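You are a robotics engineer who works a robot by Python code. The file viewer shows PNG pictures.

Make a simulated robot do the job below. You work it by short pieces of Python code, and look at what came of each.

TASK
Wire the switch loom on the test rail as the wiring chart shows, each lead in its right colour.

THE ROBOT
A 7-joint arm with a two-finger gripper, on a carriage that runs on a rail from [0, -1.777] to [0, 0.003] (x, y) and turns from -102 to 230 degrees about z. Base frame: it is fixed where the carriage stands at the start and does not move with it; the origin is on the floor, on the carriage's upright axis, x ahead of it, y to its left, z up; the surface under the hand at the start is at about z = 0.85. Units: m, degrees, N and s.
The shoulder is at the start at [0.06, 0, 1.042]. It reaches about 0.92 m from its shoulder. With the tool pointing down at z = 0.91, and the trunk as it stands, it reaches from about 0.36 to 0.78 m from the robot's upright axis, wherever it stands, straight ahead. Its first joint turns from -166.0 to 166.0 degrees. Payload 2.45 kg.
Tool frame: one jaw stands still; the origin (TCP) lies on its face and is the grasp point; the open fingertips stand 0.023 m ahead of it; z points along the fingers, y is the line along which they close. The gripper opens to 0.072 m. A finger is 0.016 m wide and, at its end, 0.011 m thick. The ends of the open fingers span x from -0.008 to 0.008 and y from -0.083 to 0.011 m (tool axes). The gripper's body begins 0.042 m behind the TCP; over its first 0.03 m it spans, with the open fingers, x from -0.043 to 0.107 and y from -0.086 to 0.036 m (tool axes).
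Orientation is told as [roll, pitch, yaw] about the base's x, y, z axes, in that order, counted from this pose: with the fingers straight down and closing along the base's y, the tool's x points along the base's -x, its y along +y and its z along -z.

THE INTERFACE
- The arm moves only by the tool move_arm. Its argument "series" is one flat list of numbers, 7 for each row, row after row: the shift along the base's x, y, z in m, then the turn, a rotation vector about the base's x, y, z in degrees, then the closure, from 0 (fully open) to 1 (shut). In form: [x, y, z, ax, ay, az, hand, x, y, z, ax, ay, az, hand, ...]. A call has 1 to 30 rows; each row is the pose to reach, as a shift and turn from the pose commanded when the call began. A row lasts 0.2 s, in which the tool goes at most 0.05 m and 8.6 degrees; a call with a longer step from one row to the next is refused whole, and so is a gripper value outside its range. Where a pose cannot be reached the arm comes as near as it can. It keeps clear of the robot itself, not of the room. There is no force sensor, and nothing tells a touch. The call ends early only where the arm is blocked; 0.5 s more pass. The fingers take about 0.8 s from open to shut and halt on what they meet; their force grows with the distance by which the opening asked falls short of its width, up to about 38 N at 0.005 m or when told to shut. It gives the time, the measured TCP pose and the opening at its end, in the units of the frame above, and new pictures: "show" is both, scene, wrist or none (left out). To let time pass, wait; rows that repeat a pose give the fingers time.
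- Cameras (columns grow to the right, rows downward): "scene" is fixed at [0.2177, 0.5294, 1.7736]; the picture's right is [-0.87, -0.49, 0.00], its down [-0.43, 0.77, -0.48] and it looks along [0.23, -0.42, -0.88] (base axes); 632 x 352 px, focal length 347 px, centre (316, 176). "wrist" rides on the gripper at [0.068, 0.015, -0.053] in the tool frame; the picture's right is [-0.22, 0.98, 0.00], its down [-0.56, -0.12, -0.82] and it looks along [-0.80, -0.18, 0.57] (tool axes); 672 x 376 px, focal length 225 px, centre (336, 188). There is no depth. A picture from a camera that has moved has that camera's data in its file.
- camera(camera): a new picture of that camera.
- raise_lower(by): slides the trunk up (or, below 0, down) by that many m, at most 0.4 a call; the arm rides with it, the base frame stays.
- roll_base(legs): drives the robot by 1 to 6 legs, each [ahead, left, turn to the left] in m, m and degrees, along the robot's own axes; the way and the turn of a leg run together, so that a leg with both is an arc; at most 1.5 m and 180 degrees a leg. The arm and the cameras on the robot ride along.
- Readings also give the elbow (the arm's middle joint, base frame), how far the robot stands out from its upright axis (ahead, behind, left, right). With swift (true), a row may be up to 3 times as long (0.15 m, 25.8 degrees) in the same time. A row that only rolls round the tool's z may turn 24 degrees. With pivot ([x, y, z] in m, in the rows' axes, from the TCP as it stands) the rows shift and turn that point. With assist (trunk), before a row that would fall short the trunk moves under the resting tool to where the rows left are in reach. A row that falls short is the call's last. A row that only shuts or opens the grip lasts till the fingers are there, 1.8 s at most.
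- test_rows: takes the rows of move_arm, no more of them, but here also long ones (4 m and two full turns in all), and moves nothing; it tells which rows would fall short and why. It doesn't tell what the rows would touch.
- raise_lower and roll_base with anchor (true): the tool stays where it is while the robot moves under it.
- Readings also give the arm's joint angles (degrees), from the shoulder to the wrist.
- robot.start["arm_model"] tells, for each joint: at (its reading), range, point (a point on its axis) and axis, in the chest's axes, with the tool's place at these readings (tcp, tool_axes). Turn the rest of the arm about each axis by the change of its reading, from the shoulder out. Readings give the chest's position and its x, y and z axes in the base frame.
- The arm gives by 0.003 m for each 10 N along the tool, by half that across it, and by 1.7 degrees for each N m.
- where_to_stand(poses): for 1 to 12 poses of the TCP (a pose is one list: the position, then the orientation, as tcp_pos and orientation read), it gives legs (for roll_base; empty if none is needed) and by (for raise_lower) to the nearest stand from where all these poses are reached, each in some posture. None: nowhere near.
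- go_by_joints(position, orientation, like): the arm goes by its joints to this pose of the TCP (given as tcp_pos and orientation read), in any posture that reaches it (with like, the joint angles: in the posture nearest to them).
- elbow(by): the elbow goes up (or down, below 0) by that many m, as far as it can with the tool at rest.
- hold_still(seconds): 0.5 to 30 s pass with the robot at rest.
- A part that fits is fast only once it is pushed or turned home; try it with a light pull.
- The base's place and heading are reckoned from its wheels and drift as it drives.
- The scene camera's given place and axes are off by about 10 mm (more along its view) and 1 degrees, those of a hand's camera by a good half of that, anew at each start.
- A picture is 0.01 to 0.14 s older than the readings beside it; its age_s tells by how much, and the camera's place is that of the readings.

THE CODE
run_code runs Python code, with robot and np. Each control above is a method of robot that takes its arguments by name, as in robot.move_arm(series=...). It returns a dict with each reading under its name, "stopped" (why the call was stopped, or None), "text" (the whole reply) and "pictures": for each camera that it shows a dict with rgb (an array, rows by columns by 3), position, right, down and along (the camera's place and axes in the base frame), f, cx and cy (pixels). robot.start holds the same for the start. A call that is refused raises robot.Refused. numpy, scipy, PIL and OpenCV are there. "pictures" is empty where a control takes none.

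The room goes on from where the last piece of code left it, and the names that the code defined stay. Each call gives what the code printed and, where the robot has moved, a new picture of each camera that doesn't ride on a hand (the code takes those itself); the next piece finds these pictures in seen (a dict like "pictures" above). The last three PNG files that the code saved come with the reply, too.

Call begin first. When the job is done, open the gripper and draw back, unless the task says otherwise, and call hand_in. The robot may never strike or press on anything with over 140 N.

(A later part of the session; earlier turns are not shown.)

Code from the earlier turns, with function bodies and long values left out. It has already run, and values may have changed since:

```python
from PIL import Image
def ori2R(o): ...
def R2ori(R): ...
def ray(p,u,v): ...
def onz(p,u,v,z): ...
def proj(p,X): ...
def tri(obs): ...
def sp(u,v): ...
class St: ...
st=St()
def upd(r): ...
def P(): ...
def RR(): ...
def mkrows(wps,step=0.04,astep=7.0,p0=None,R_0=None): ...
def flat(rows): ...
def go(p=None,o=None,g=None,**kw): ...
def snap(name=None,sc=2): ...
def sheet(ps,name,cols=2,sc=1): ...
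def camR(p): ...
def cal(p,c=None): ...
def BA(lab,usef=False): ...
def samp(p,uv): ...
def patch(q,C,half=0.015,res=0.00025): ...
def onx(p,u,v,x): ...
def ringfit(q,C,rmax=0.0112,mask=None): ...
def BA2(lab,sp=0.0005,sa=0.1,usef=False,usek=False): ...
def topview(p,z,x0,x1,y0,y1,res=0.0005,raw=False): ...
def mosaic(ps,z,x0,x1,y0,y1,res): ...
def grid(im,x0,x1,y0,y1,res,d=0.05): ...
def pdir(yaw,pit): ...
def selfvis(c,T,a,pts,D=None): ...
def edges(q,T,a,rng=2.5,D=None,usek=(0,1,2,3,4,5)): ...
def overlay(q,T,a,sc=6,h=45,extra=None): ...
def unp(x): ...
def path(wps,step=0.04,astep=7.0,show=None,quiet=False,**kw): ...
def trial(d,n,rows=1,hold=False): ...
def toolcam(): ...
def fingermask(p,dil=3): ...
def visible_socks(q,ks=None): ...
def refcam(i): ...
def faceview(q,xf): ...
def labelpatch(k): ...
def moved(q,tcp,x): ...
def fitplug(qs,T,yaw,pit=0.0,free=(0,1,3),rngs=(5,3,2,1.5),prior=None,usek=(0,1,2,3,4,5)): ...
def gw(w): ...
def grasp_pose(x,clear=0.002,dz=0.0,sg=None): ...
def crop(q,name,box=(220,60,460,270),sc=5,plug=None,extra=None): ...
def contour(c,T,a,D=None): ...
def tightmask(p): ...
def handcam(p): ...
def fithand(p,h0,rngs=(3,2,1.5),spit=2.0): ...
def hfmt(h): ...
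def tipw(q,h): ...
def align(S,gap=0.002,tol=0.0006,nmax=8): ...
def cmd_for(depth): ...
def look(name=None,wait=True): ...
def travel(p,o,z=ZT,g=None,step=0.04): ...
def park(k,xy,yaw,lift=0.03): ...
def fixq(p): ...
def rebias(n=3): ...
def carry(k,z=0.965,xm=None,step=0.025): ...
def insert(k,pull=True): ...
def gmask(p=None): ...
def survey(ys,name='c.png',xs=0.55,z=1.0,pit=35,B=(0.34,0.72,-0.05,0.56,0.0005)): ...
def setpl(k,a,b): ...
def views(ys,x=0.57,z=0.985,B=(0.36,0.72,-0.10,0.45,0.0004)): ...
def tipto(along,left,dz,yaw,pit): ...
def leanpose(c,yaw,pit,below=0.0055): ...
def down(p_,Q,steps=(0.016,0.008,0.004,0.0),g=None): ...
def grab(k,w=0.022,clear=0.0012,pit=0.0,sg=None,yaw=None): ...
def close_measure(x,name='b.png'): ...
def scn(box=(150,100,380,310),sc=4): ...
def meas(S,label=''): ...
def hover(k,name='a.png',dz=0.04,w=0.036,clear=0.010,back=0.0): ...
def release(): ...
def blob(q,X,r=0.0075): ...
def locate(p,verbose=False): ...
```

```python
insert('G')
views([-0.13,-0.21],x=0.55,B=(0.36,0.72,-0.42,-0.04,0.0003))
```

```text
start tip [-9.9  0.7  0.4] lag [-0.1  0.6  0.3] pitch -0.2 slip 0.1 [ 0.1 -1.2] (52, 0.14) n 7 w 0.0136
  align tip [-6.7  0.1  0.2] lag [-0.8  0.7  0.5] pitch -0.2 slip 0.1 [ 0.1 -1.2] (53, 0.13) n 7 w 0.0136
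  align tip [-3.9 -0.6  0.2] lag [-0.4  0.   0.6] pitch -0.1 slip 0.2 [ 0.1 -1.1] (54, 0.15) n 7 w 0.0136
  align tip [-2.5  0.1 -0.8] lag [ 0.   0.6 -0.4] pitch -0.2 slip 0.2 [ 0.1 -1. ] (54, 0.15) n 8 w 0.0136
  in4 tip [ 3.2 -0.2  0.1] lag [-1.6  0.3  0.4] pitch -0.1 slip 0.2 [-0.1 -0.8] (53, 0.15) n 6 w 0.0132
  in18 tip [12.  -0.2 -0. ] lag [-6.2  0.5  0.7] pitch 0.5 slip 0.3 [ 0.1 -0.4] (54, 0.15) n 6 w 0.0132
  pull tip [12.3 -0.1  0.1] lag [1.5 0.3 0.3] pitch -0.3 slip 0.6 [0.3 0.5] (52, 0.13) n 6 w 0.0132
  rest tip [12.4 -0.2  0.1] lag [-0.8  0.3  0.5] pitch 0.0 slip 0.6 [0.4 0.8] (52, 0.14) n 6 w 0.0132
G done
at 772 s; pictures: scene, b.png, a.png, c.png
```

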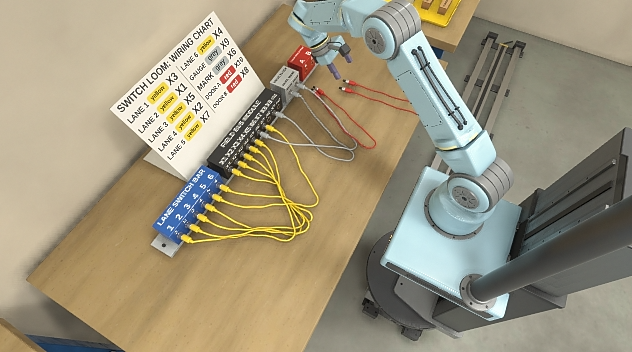

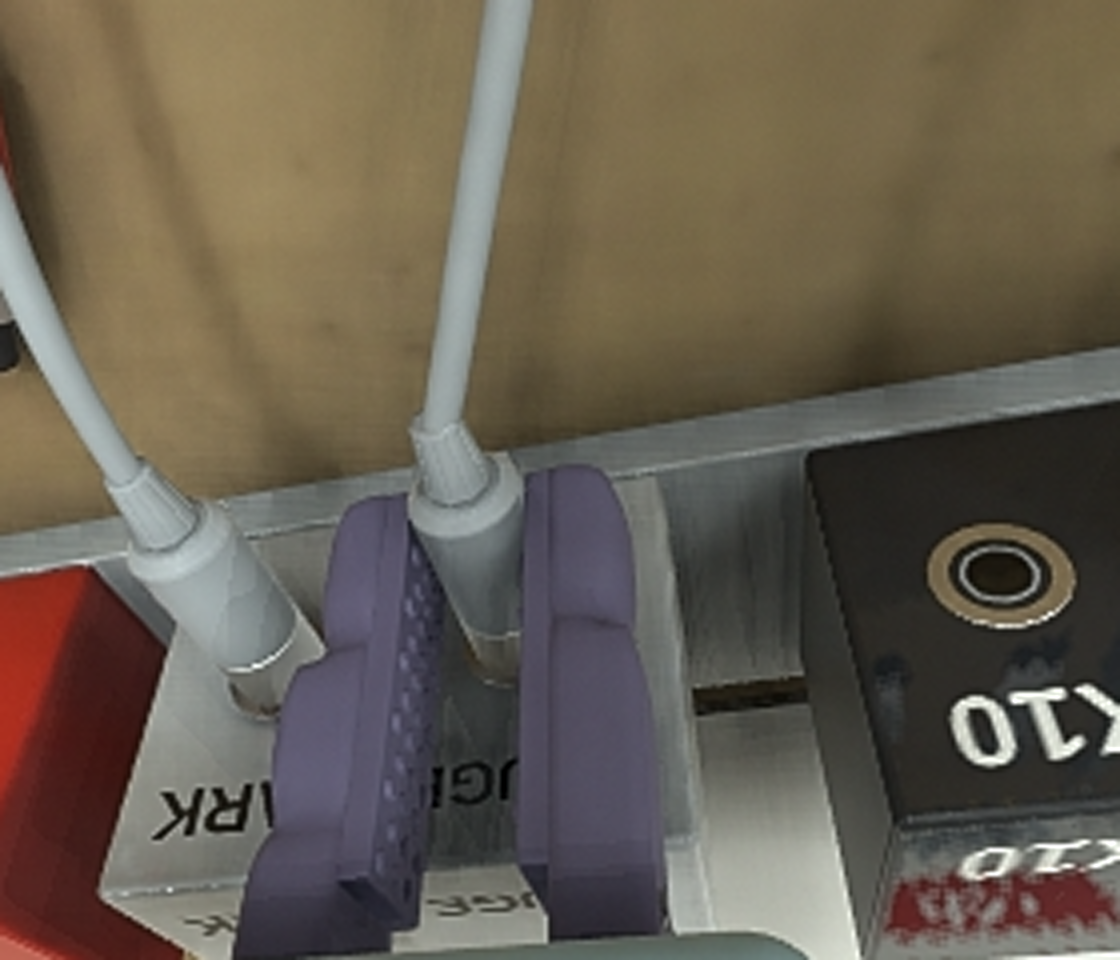

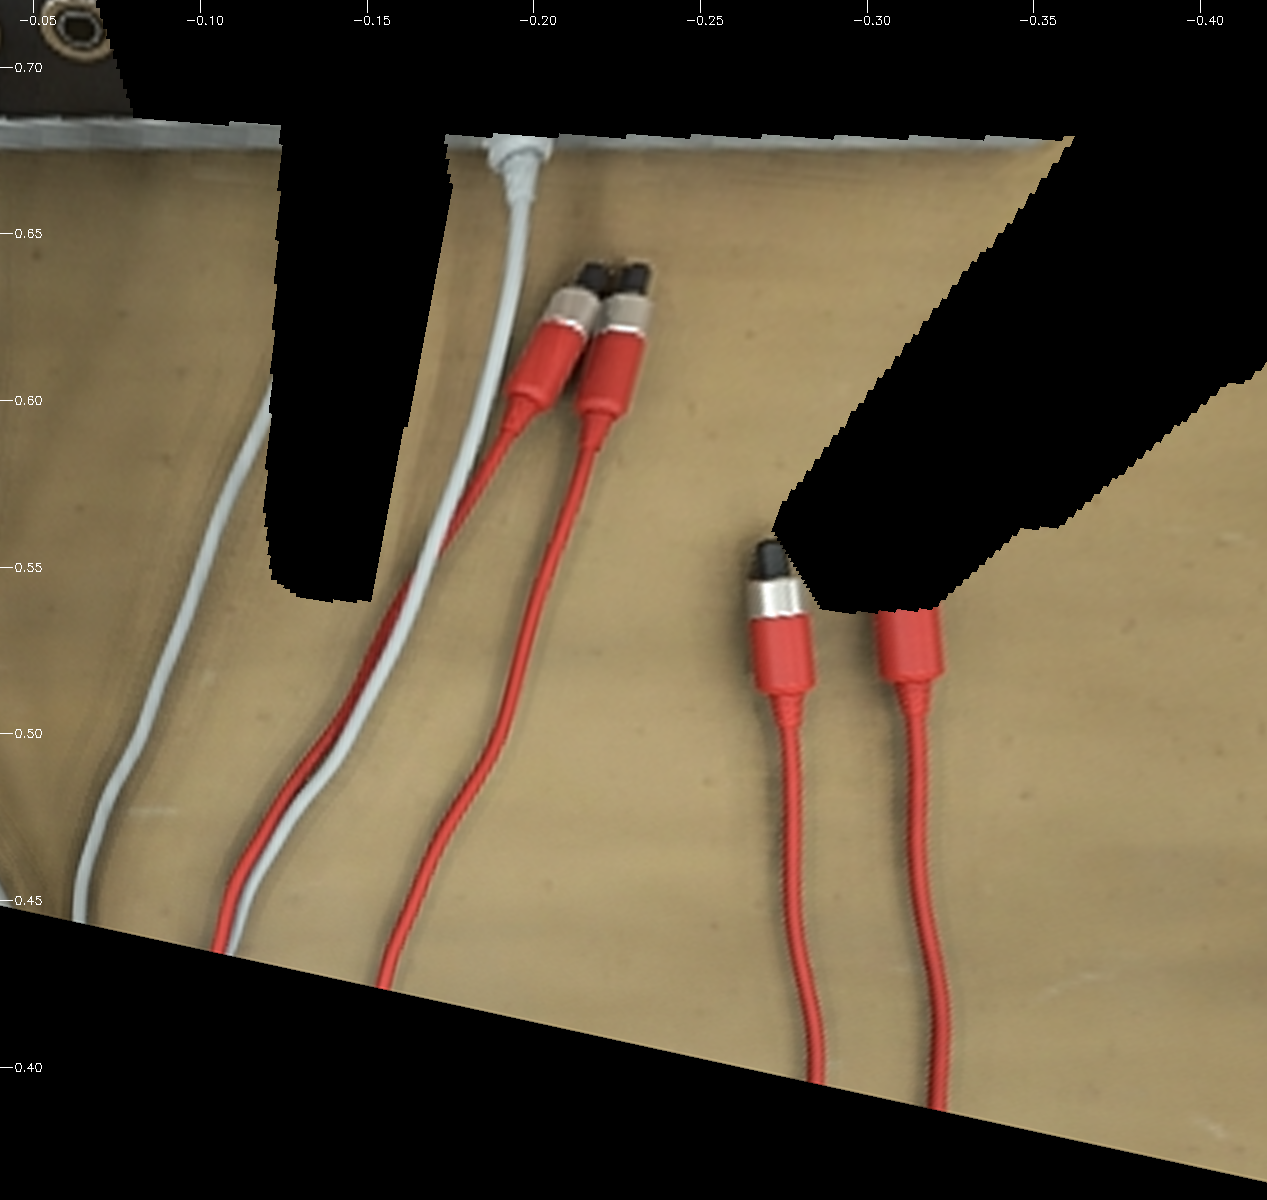

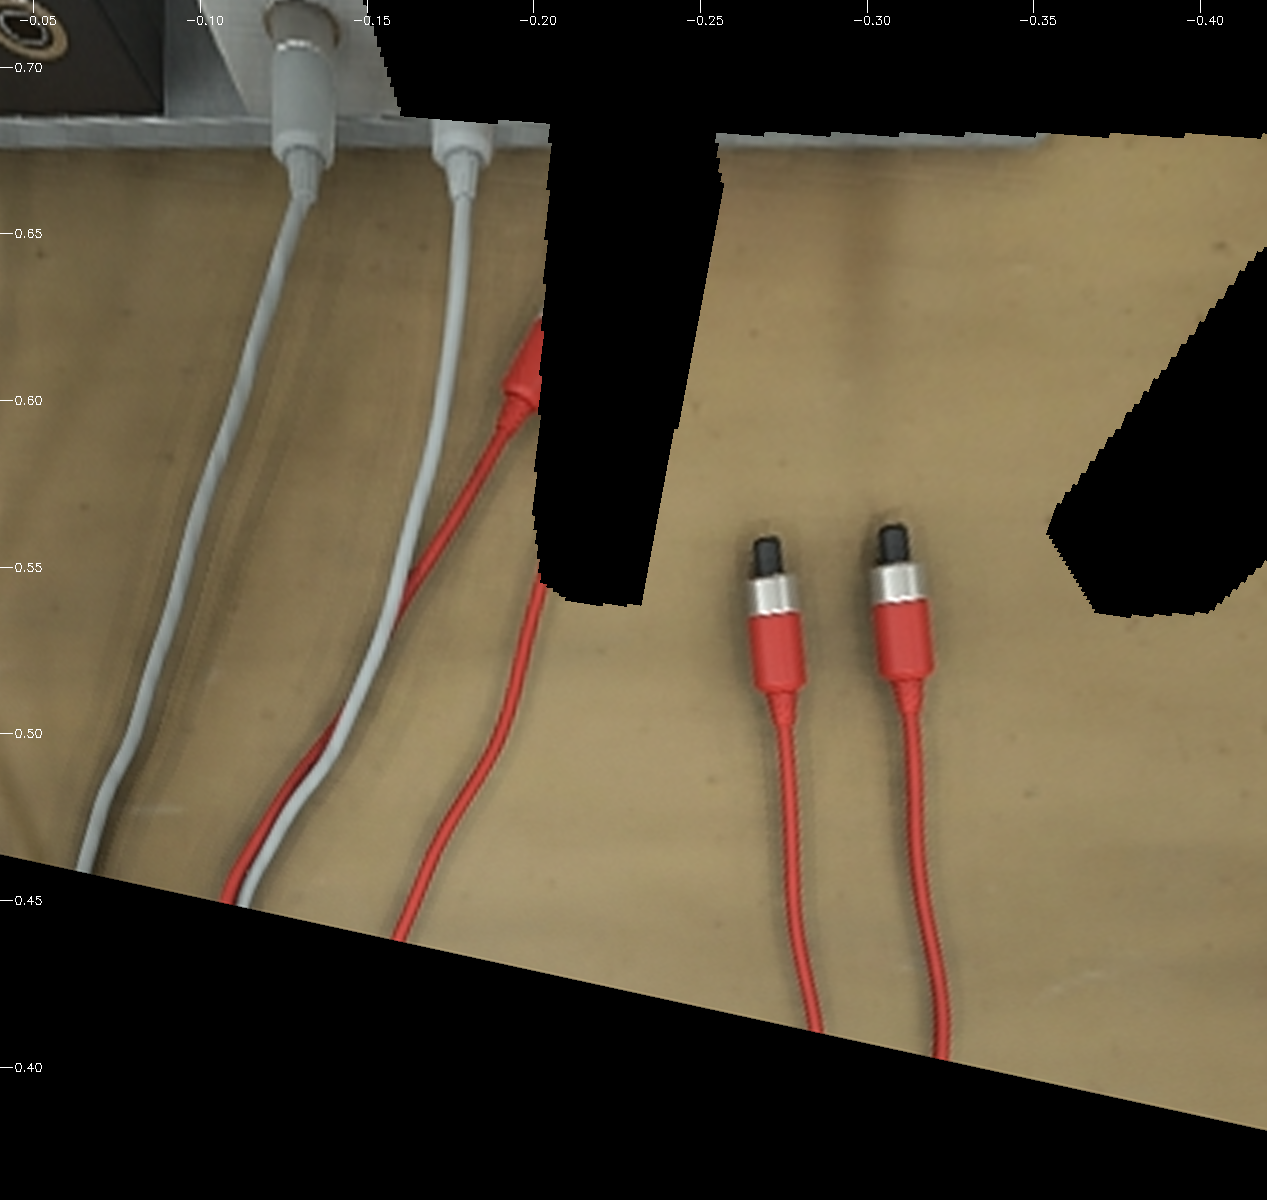

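```python
go([0.53,-0.28,0.98],[0,0,5],g=gw(0.03),quiet=True)
hover('R2b',w=0.03,clear=0.005)
Image.fromarray(st.q['rgb']).resize((1344,752)).save('c.png')
```

```text
hover R2b moved [0.3 0.2] 0.1 (93, 0.23) n 1
at 775 s; pictures: scene, a.png, c.png
```

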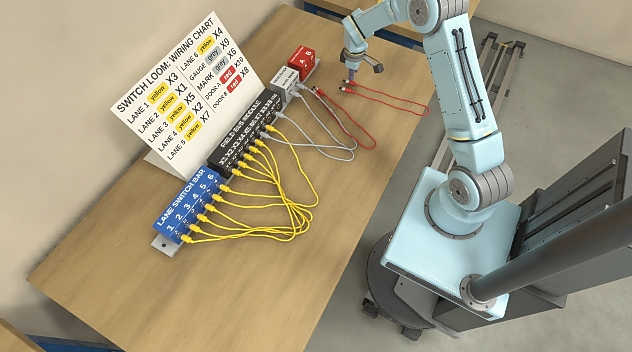

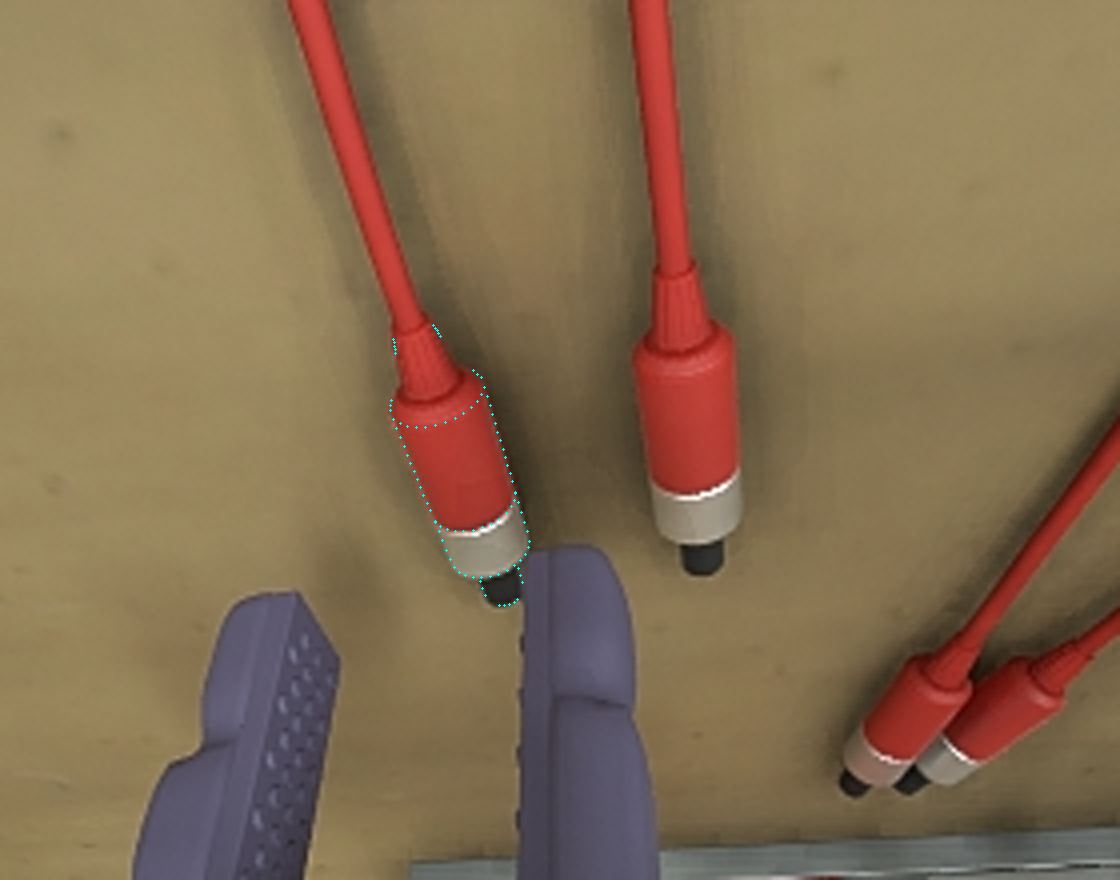

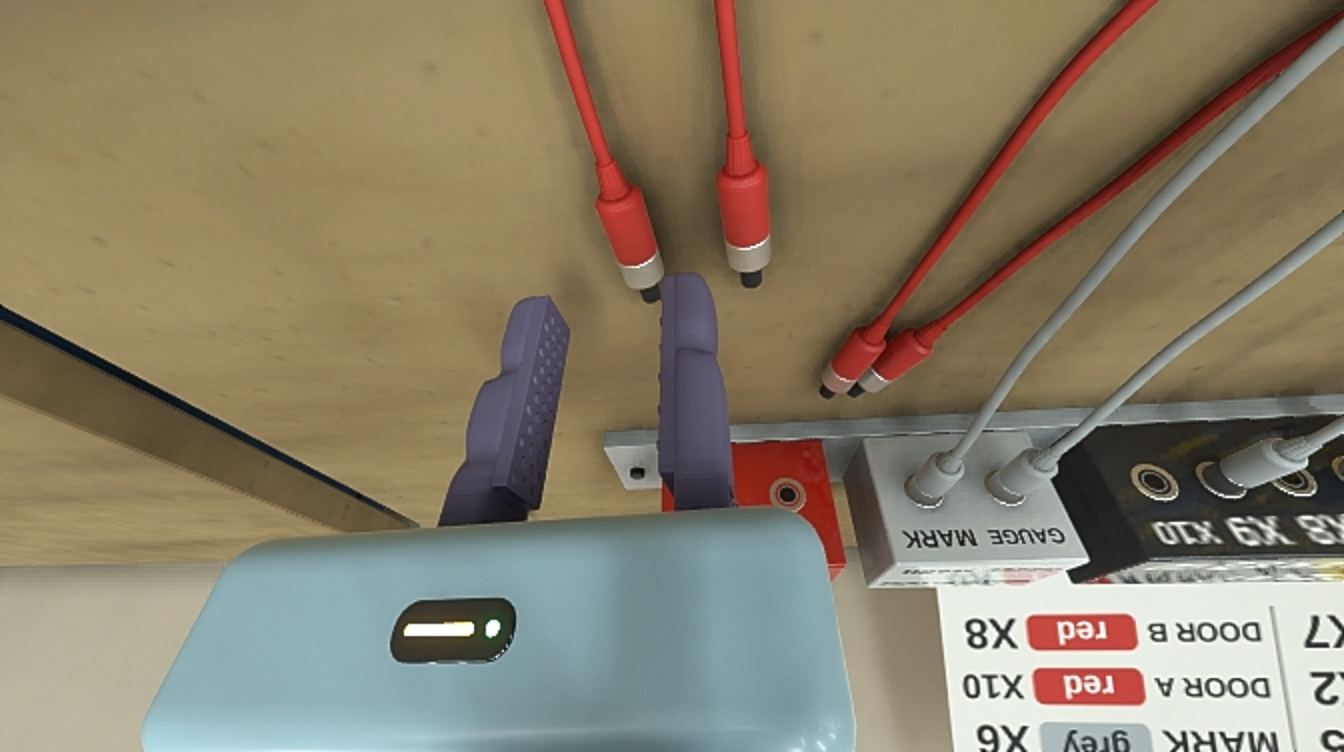

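```python
grab('R2b')
import shutil; shutil.copy('b.png','a.png')
carry('B',z=0.935)
Image.fromarray(st.q['rgb']).resize((1344,752)).save('c.png')
```

```text
down [ 0.8 -3.8 -1. ] dyaw 0.2 (70, 0.35) n 1
 down [-0.6 -1.4 -0.4] dyaw 0.2 (68, 0.28) n 1
 held tip [ 33.9  -5.9 -18.7] mm yaw 0.0 pit 0.0 (54, 0.21) w 0.0128
  front tip [-10.6   1.6   0.3] lag [-0.8  1.1  0.2] pitch -0.1 slip 0.2 [-0.3  0.4] (57, 0.17) n 4 w 0.0128
at 786 s; pictures: scene, a.png, b.png, c.png
```

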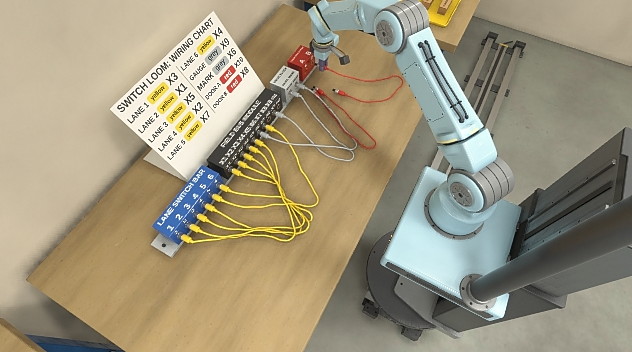

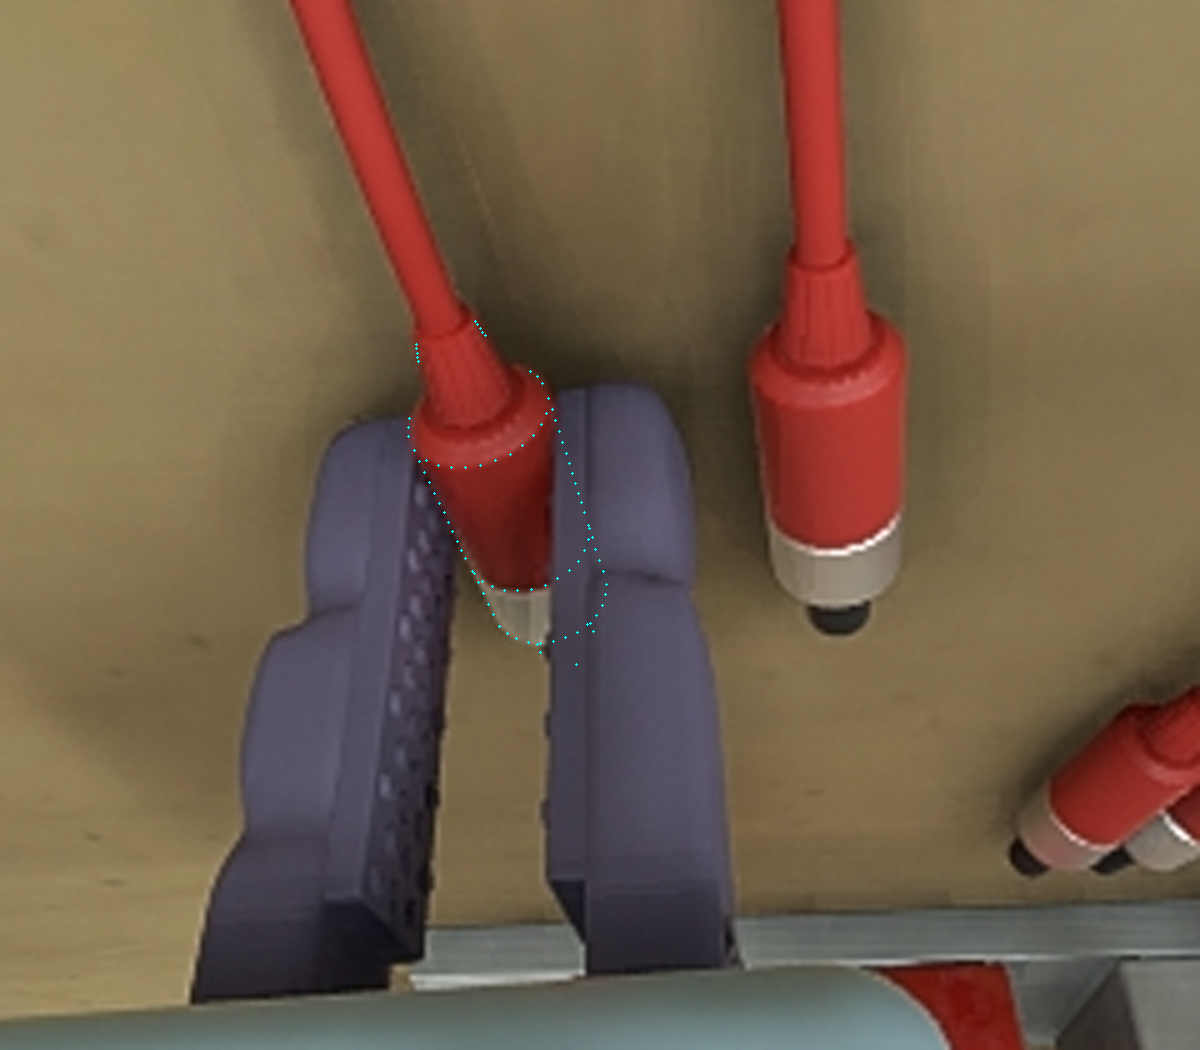

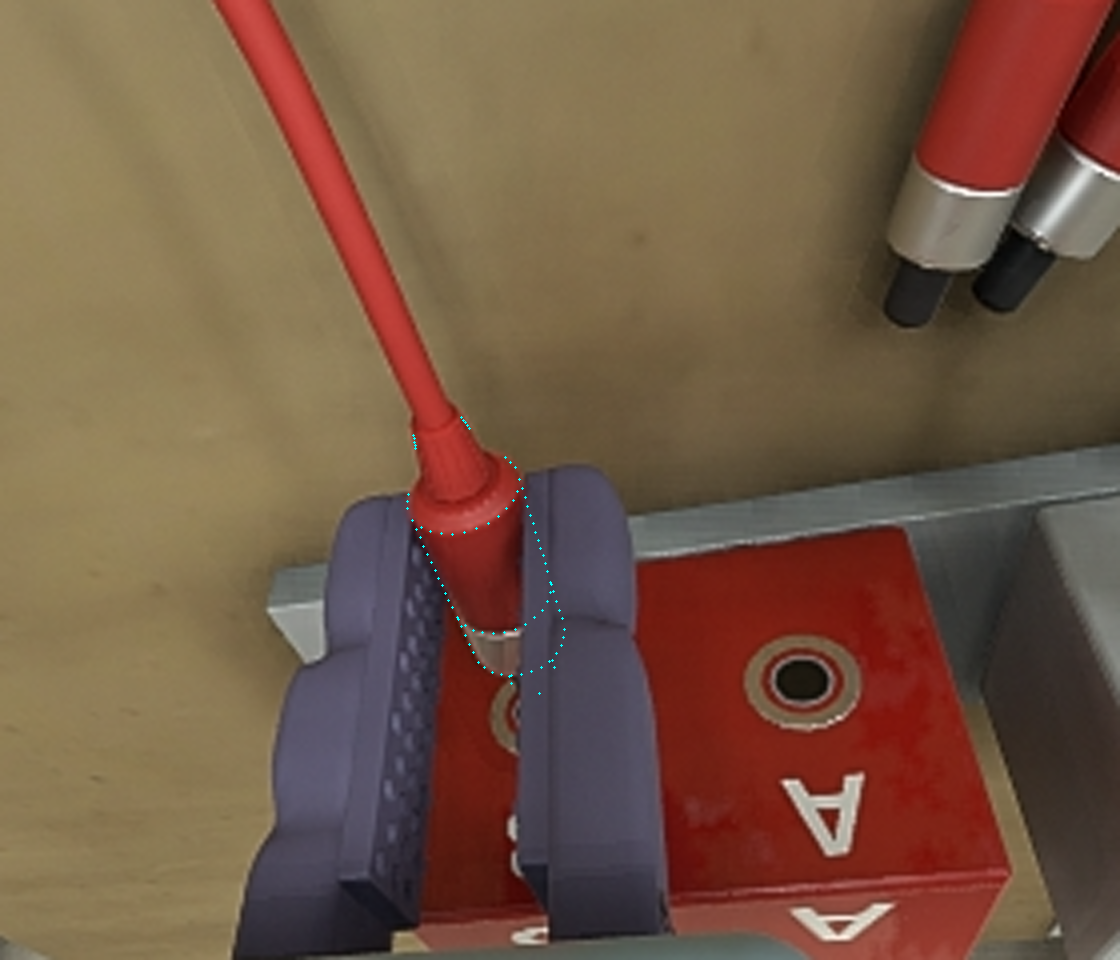

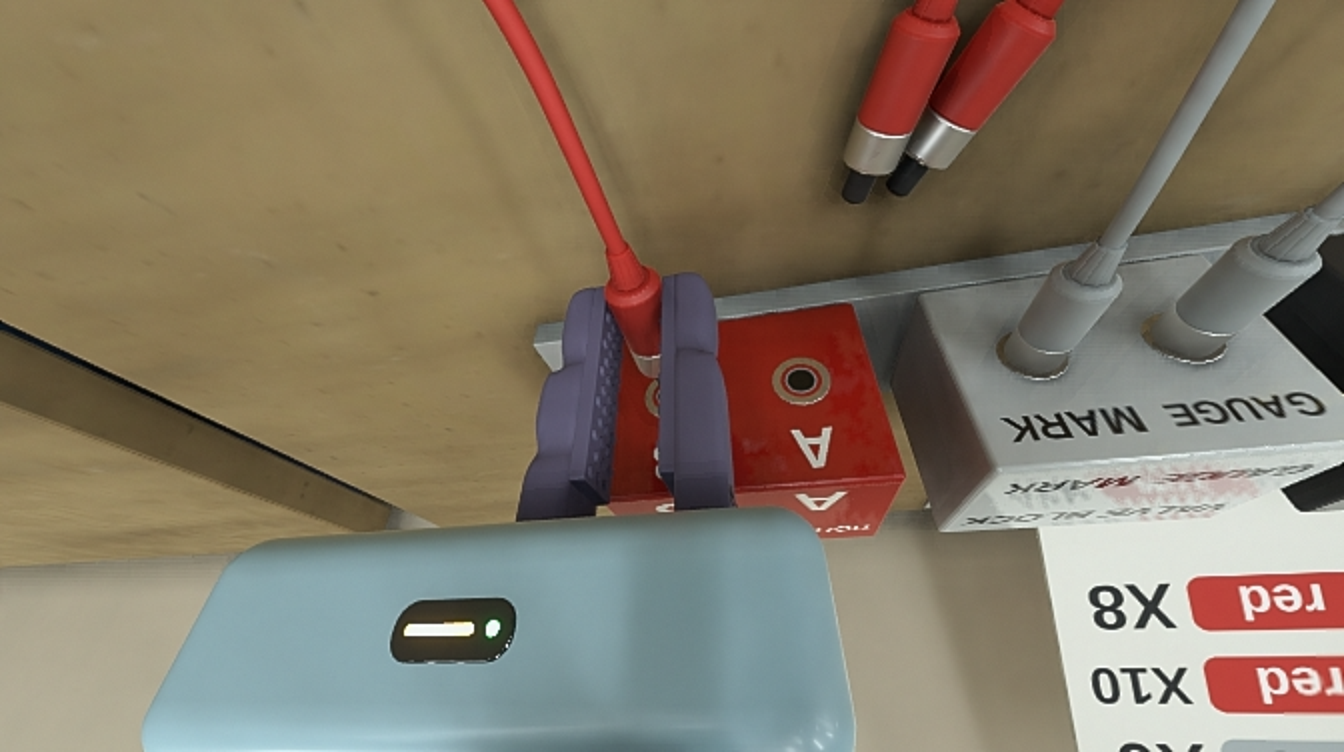

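```python
insert('B')
views([-0.13,-0.33],x=0.55,B=(0.36,0.72,-0.42,-0.04,0.0003))
```

```text
start tip [-10.6   1.6   0.2] lag [-0.9  1.   0.2] pitch -0.1 slip 0.2 [-0.3  0.4] (57, 0.2) n 4 w 0.0128
  align tip [-6.4 -0.6  0. ] lag [-1.2  0.4  0.3] pitch 0.0 slip 0.2 [-0.3  0.4] (57, 0.21) n 4 w 0.0128
  align tip [-3.3 -0.8 -0.7] lag [-0.3 -0.1 -0.5] pitch -0.1 slip 0.2 [-0.2  0.5] (57, 0.2) n 4 w 0.0128
  align tip [-2.4 -0.3 -0.8] lag [-0.3  0.1 -0.8] pitch -0.1 slip 0.2 [-0.3  0.4] (57, 0.22) n 4 w 0.0128
  in4 tip [ 3.4 -0.4 -0.6] lag [-1.6 -0.1 -0.6] pitch 0.2 slip 0.2 [-0.1 -0.5] (56, 0.19) n 4 w 0.0128
  in18 tip [12.6 -0.4 -0.7] lag [-6.   0.  -0.4] pitch 0.7 slip 0.4 [-1.2  0.9] (57, 0.43) n 3 w 0.0128
  pull tip [12.2 -0.4 -0.5] lag [ 0.9  0.1 -0.7] pitch -0.1 slip 0.3 [-0.1  0.1] (57, 0.29) n 3 w 0.0128
  rest tip [12.4 -0.4 -0.4] lag [-1.3  0.1 -0.3] pitch 0.5 slip 0.3 [-0.8  0.5] (57, 0.46) n 3 w 0.0128
B done
at 803 s; pictures: scene, b.png, a.png, c.png
```

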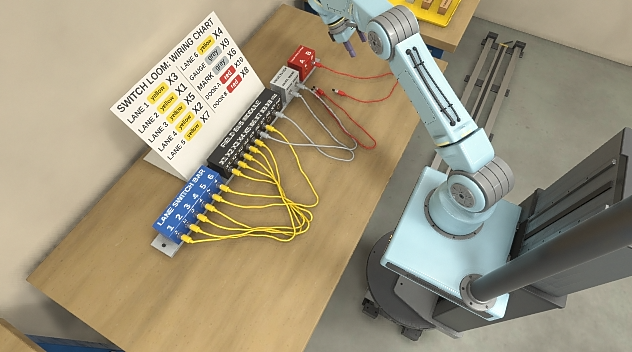

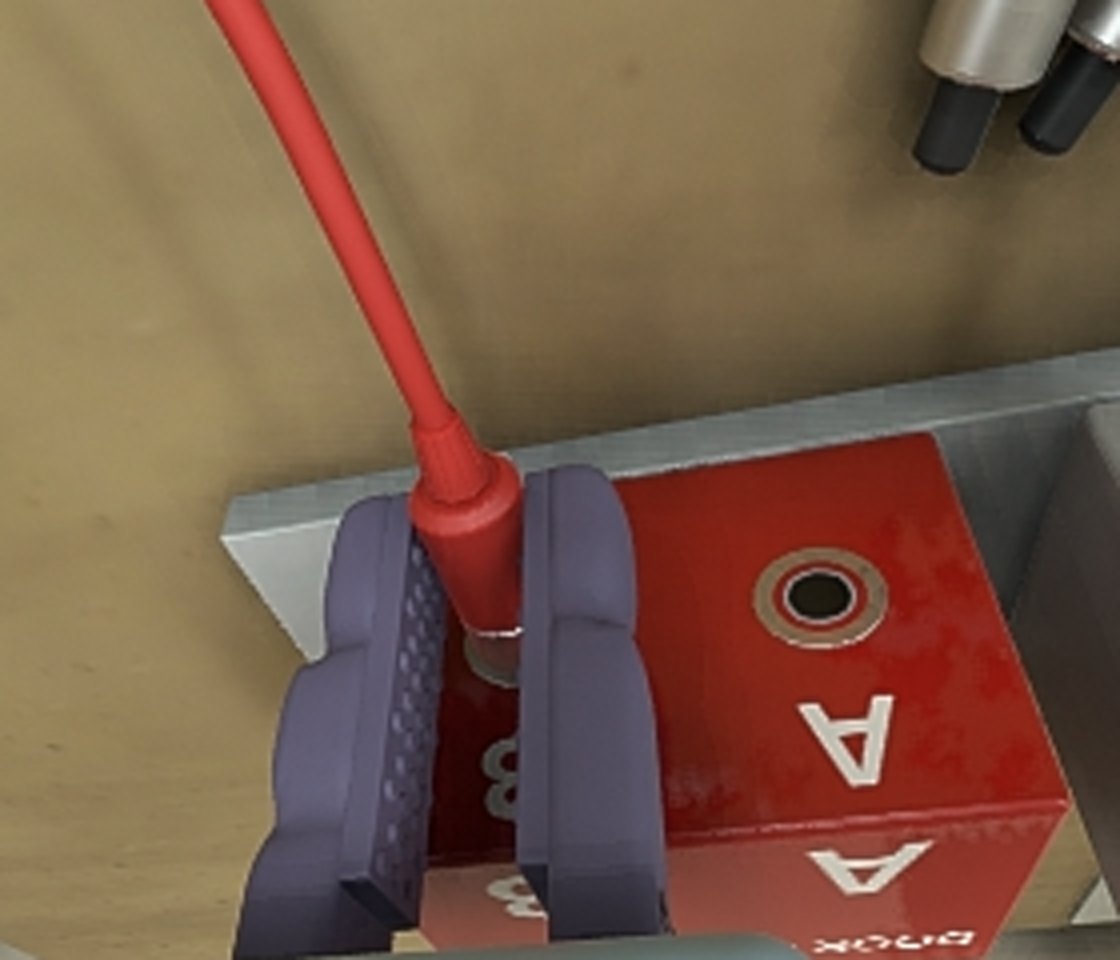

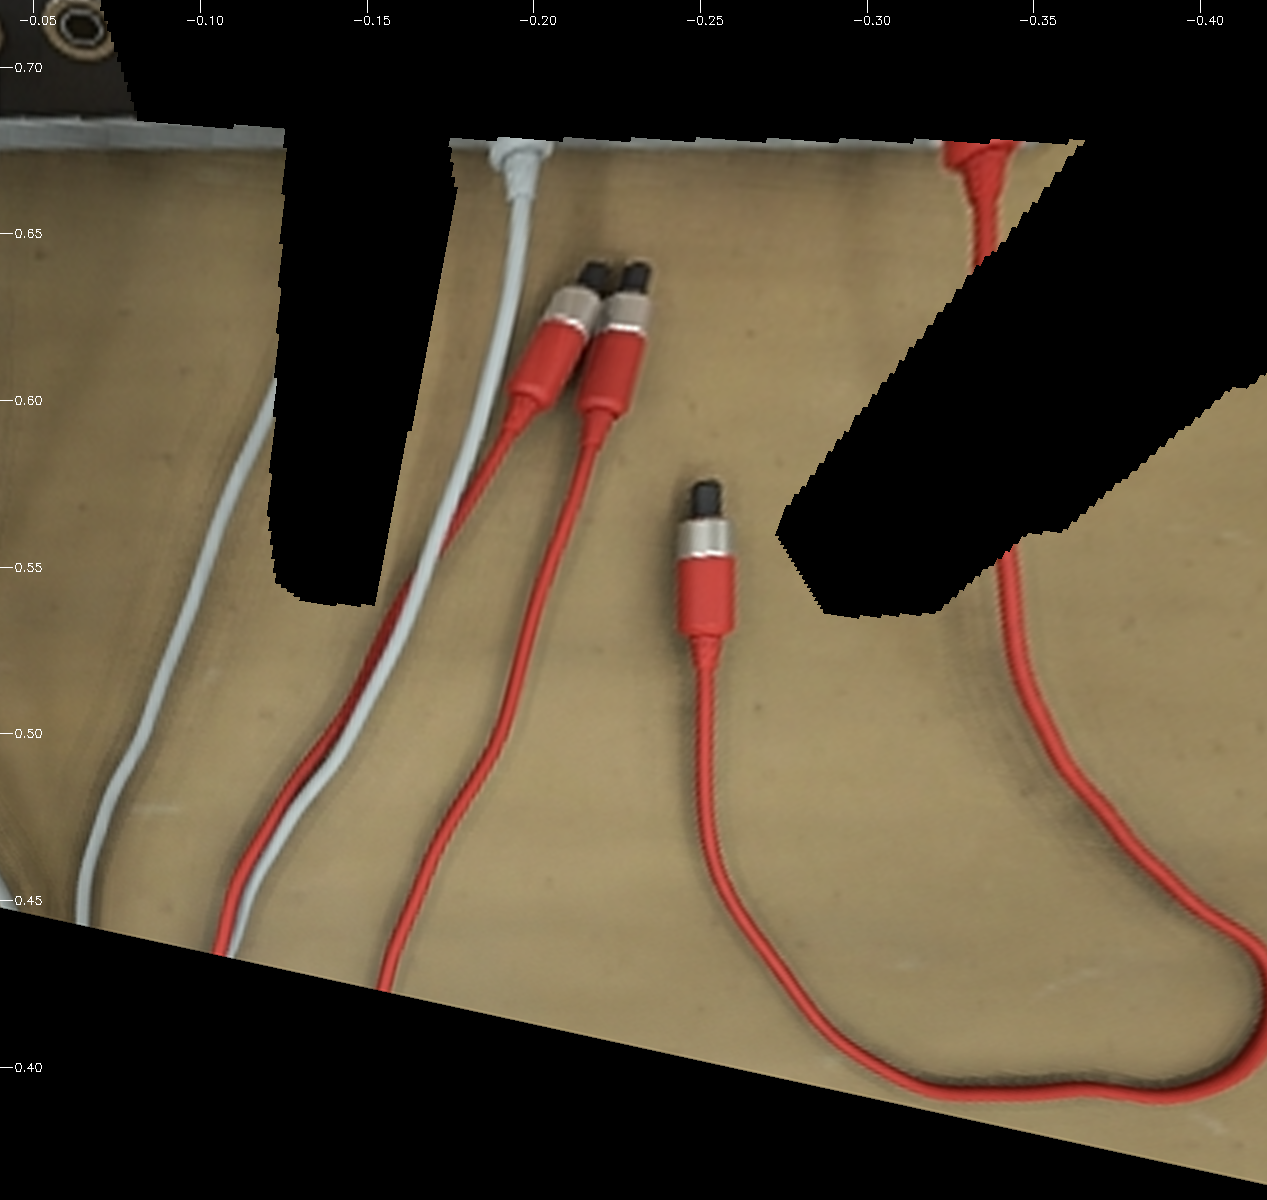

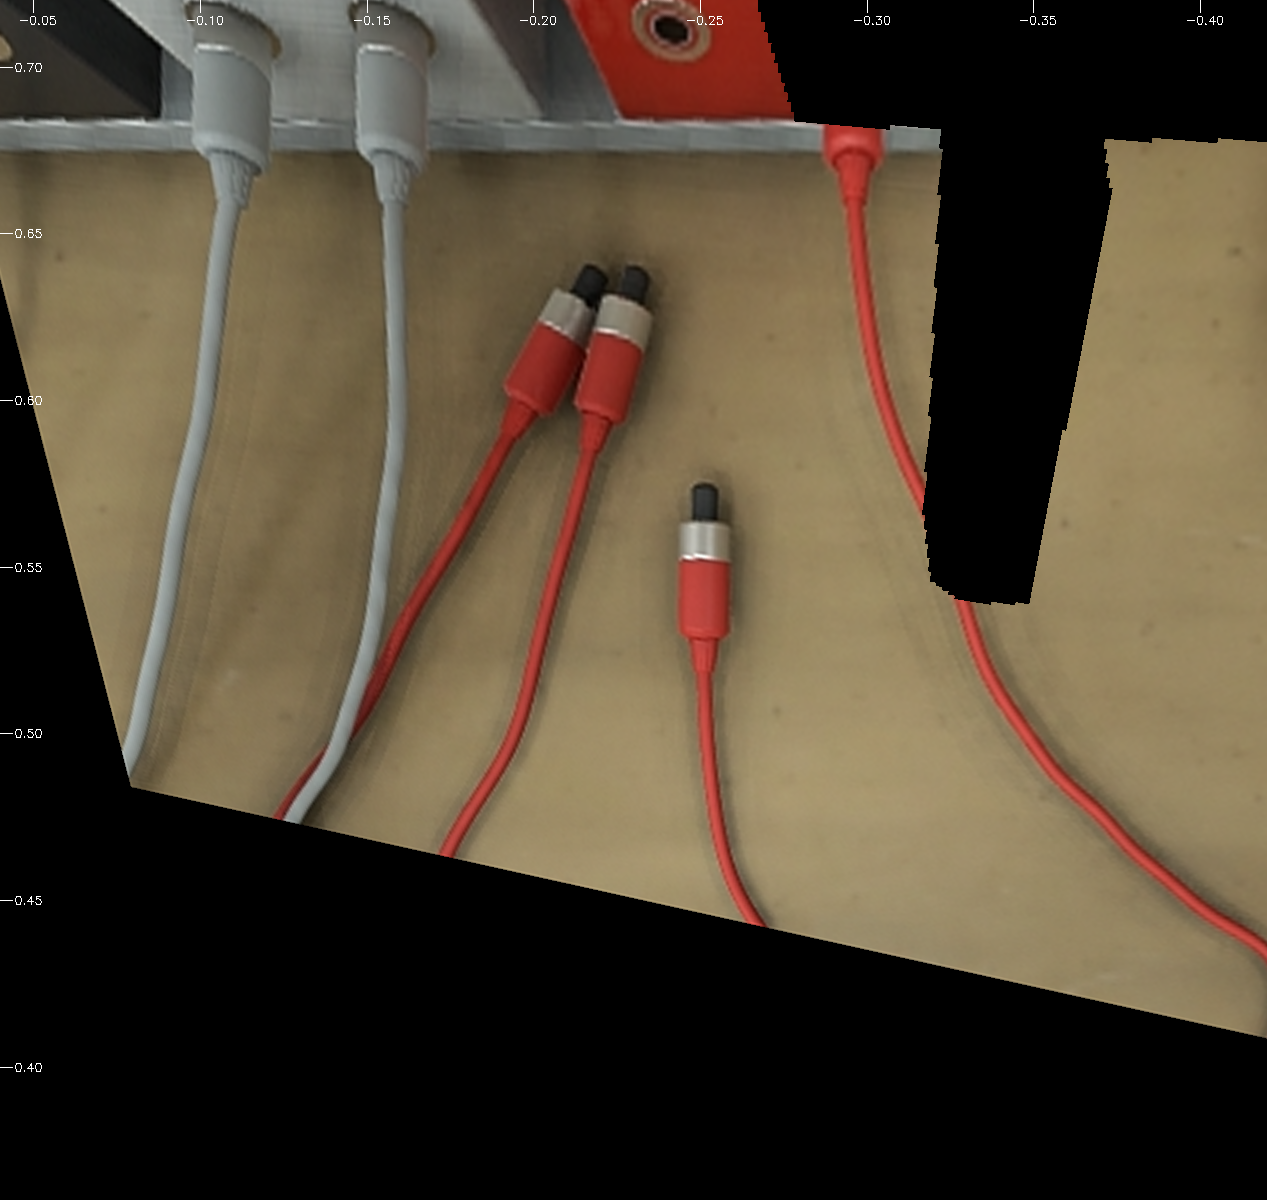

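```python
setpl('R2a',(706,482),(705,636))
go([0.55,-0.25,0.98],[0,0,0],g=gw(0.026),quiet=True)
hover('R2a',w=0.026,clear=0.004)
grab('R2a')
```

```text
R2a [ 0.5737 -0.2506] -0.2 (208, 0.27)
hover R2a moved [-0.1  0. ] 0.1 (88, 0.23) n 3
 down [ 0.8 -3.  -0.3] dyaw -0.3 (66, 0.23) n 3
 held tip [ 34.4  -5.5 -18.5] mm yaw 0.0 pit 0.0 (51, 0.31) w 0.0132
at 811 s; pictures: scene, a.png, b.png
```

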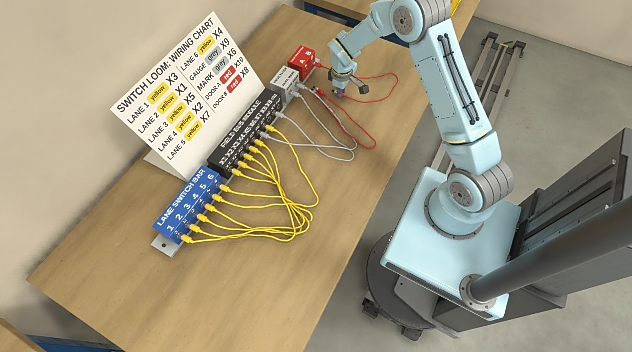

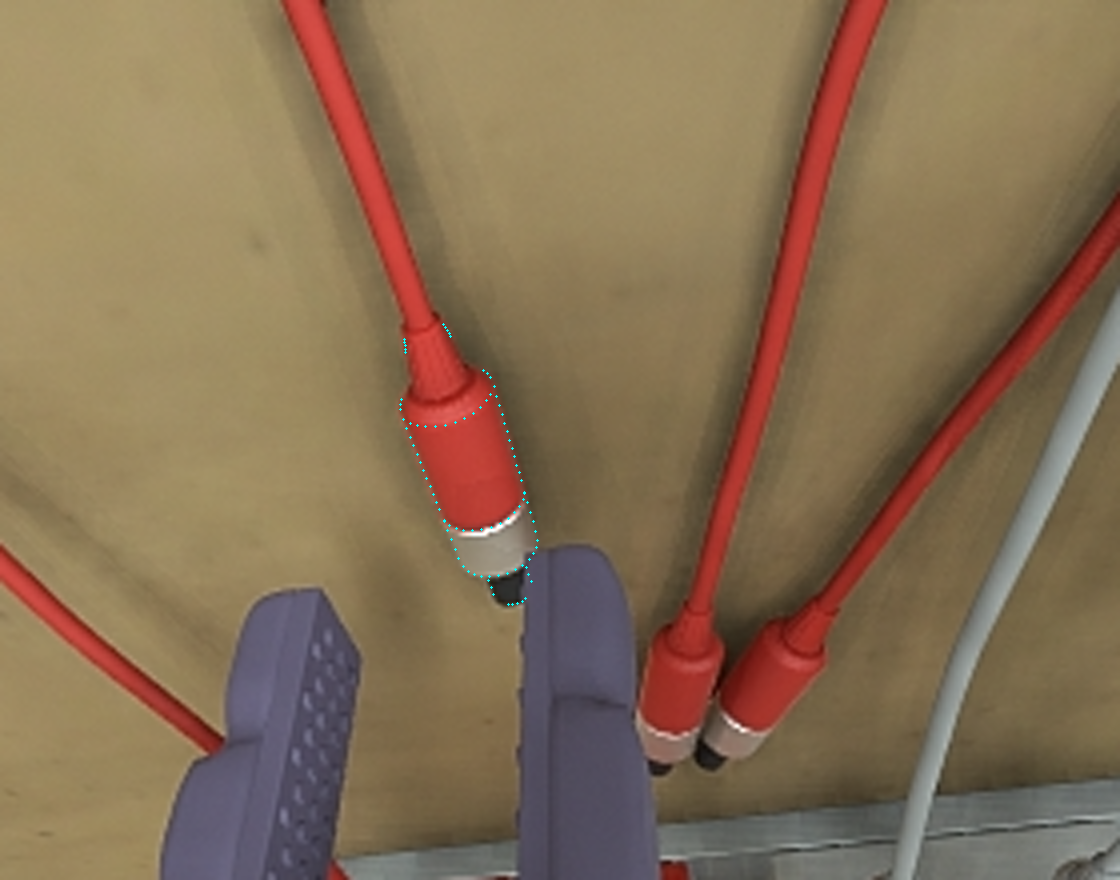

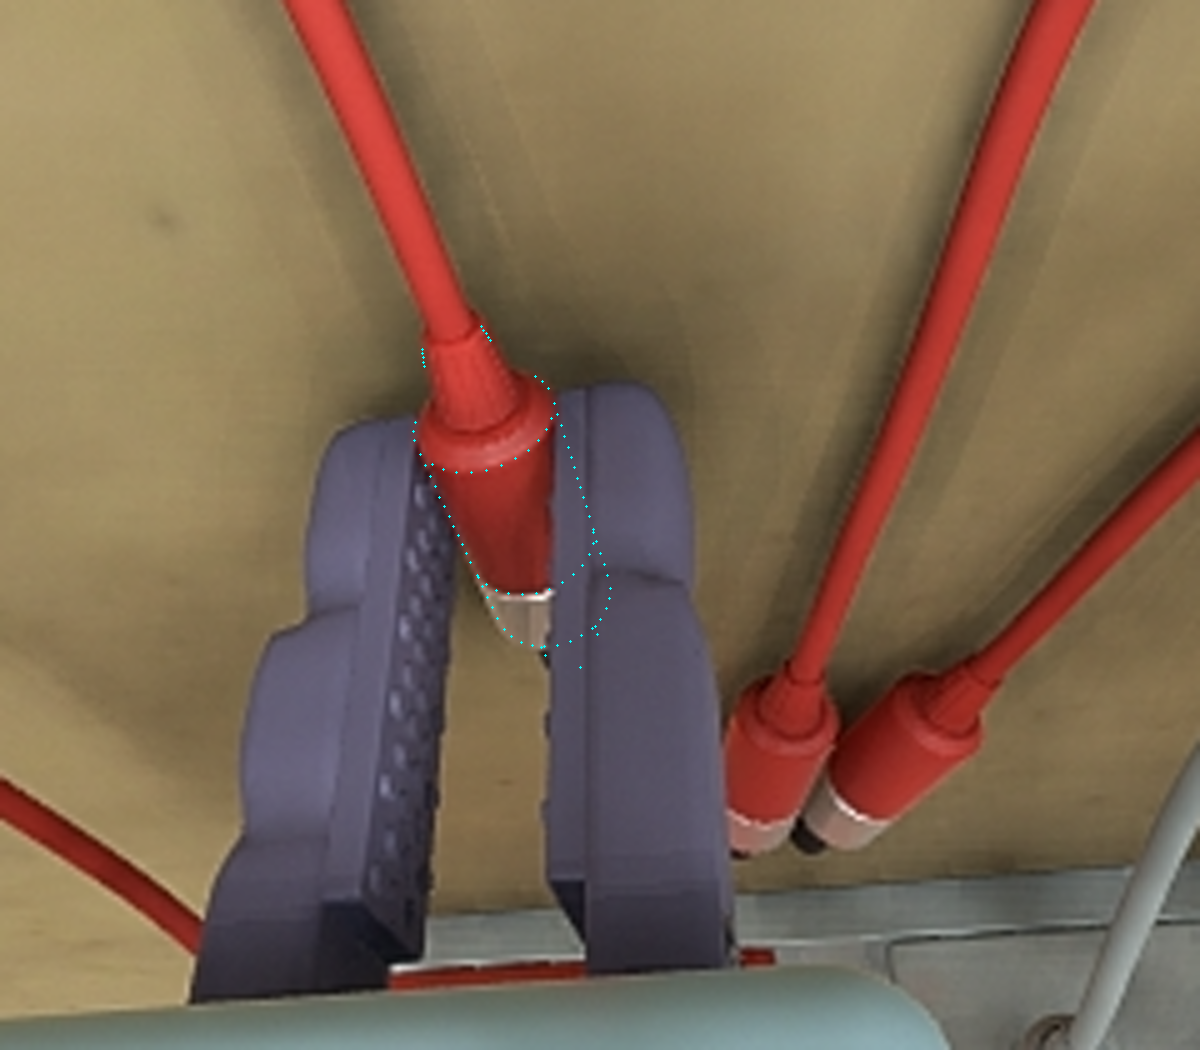

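```python
carry('X8',z=0.97,xm=0.56,step=0.02)
Image.fromarray(st.q['rgb']).resize((1344,752)).save('c.png')
```

```text
front tip [-8.1 -1.3 -0.2] lag [ 1.7 -1.4 -0.3] pitch 0.0 slip 0.2 [-0.7  1.1] (52, 0.14) n 5 w 0.0132
at 817 s; pictures: scene, b.png, c.png
```

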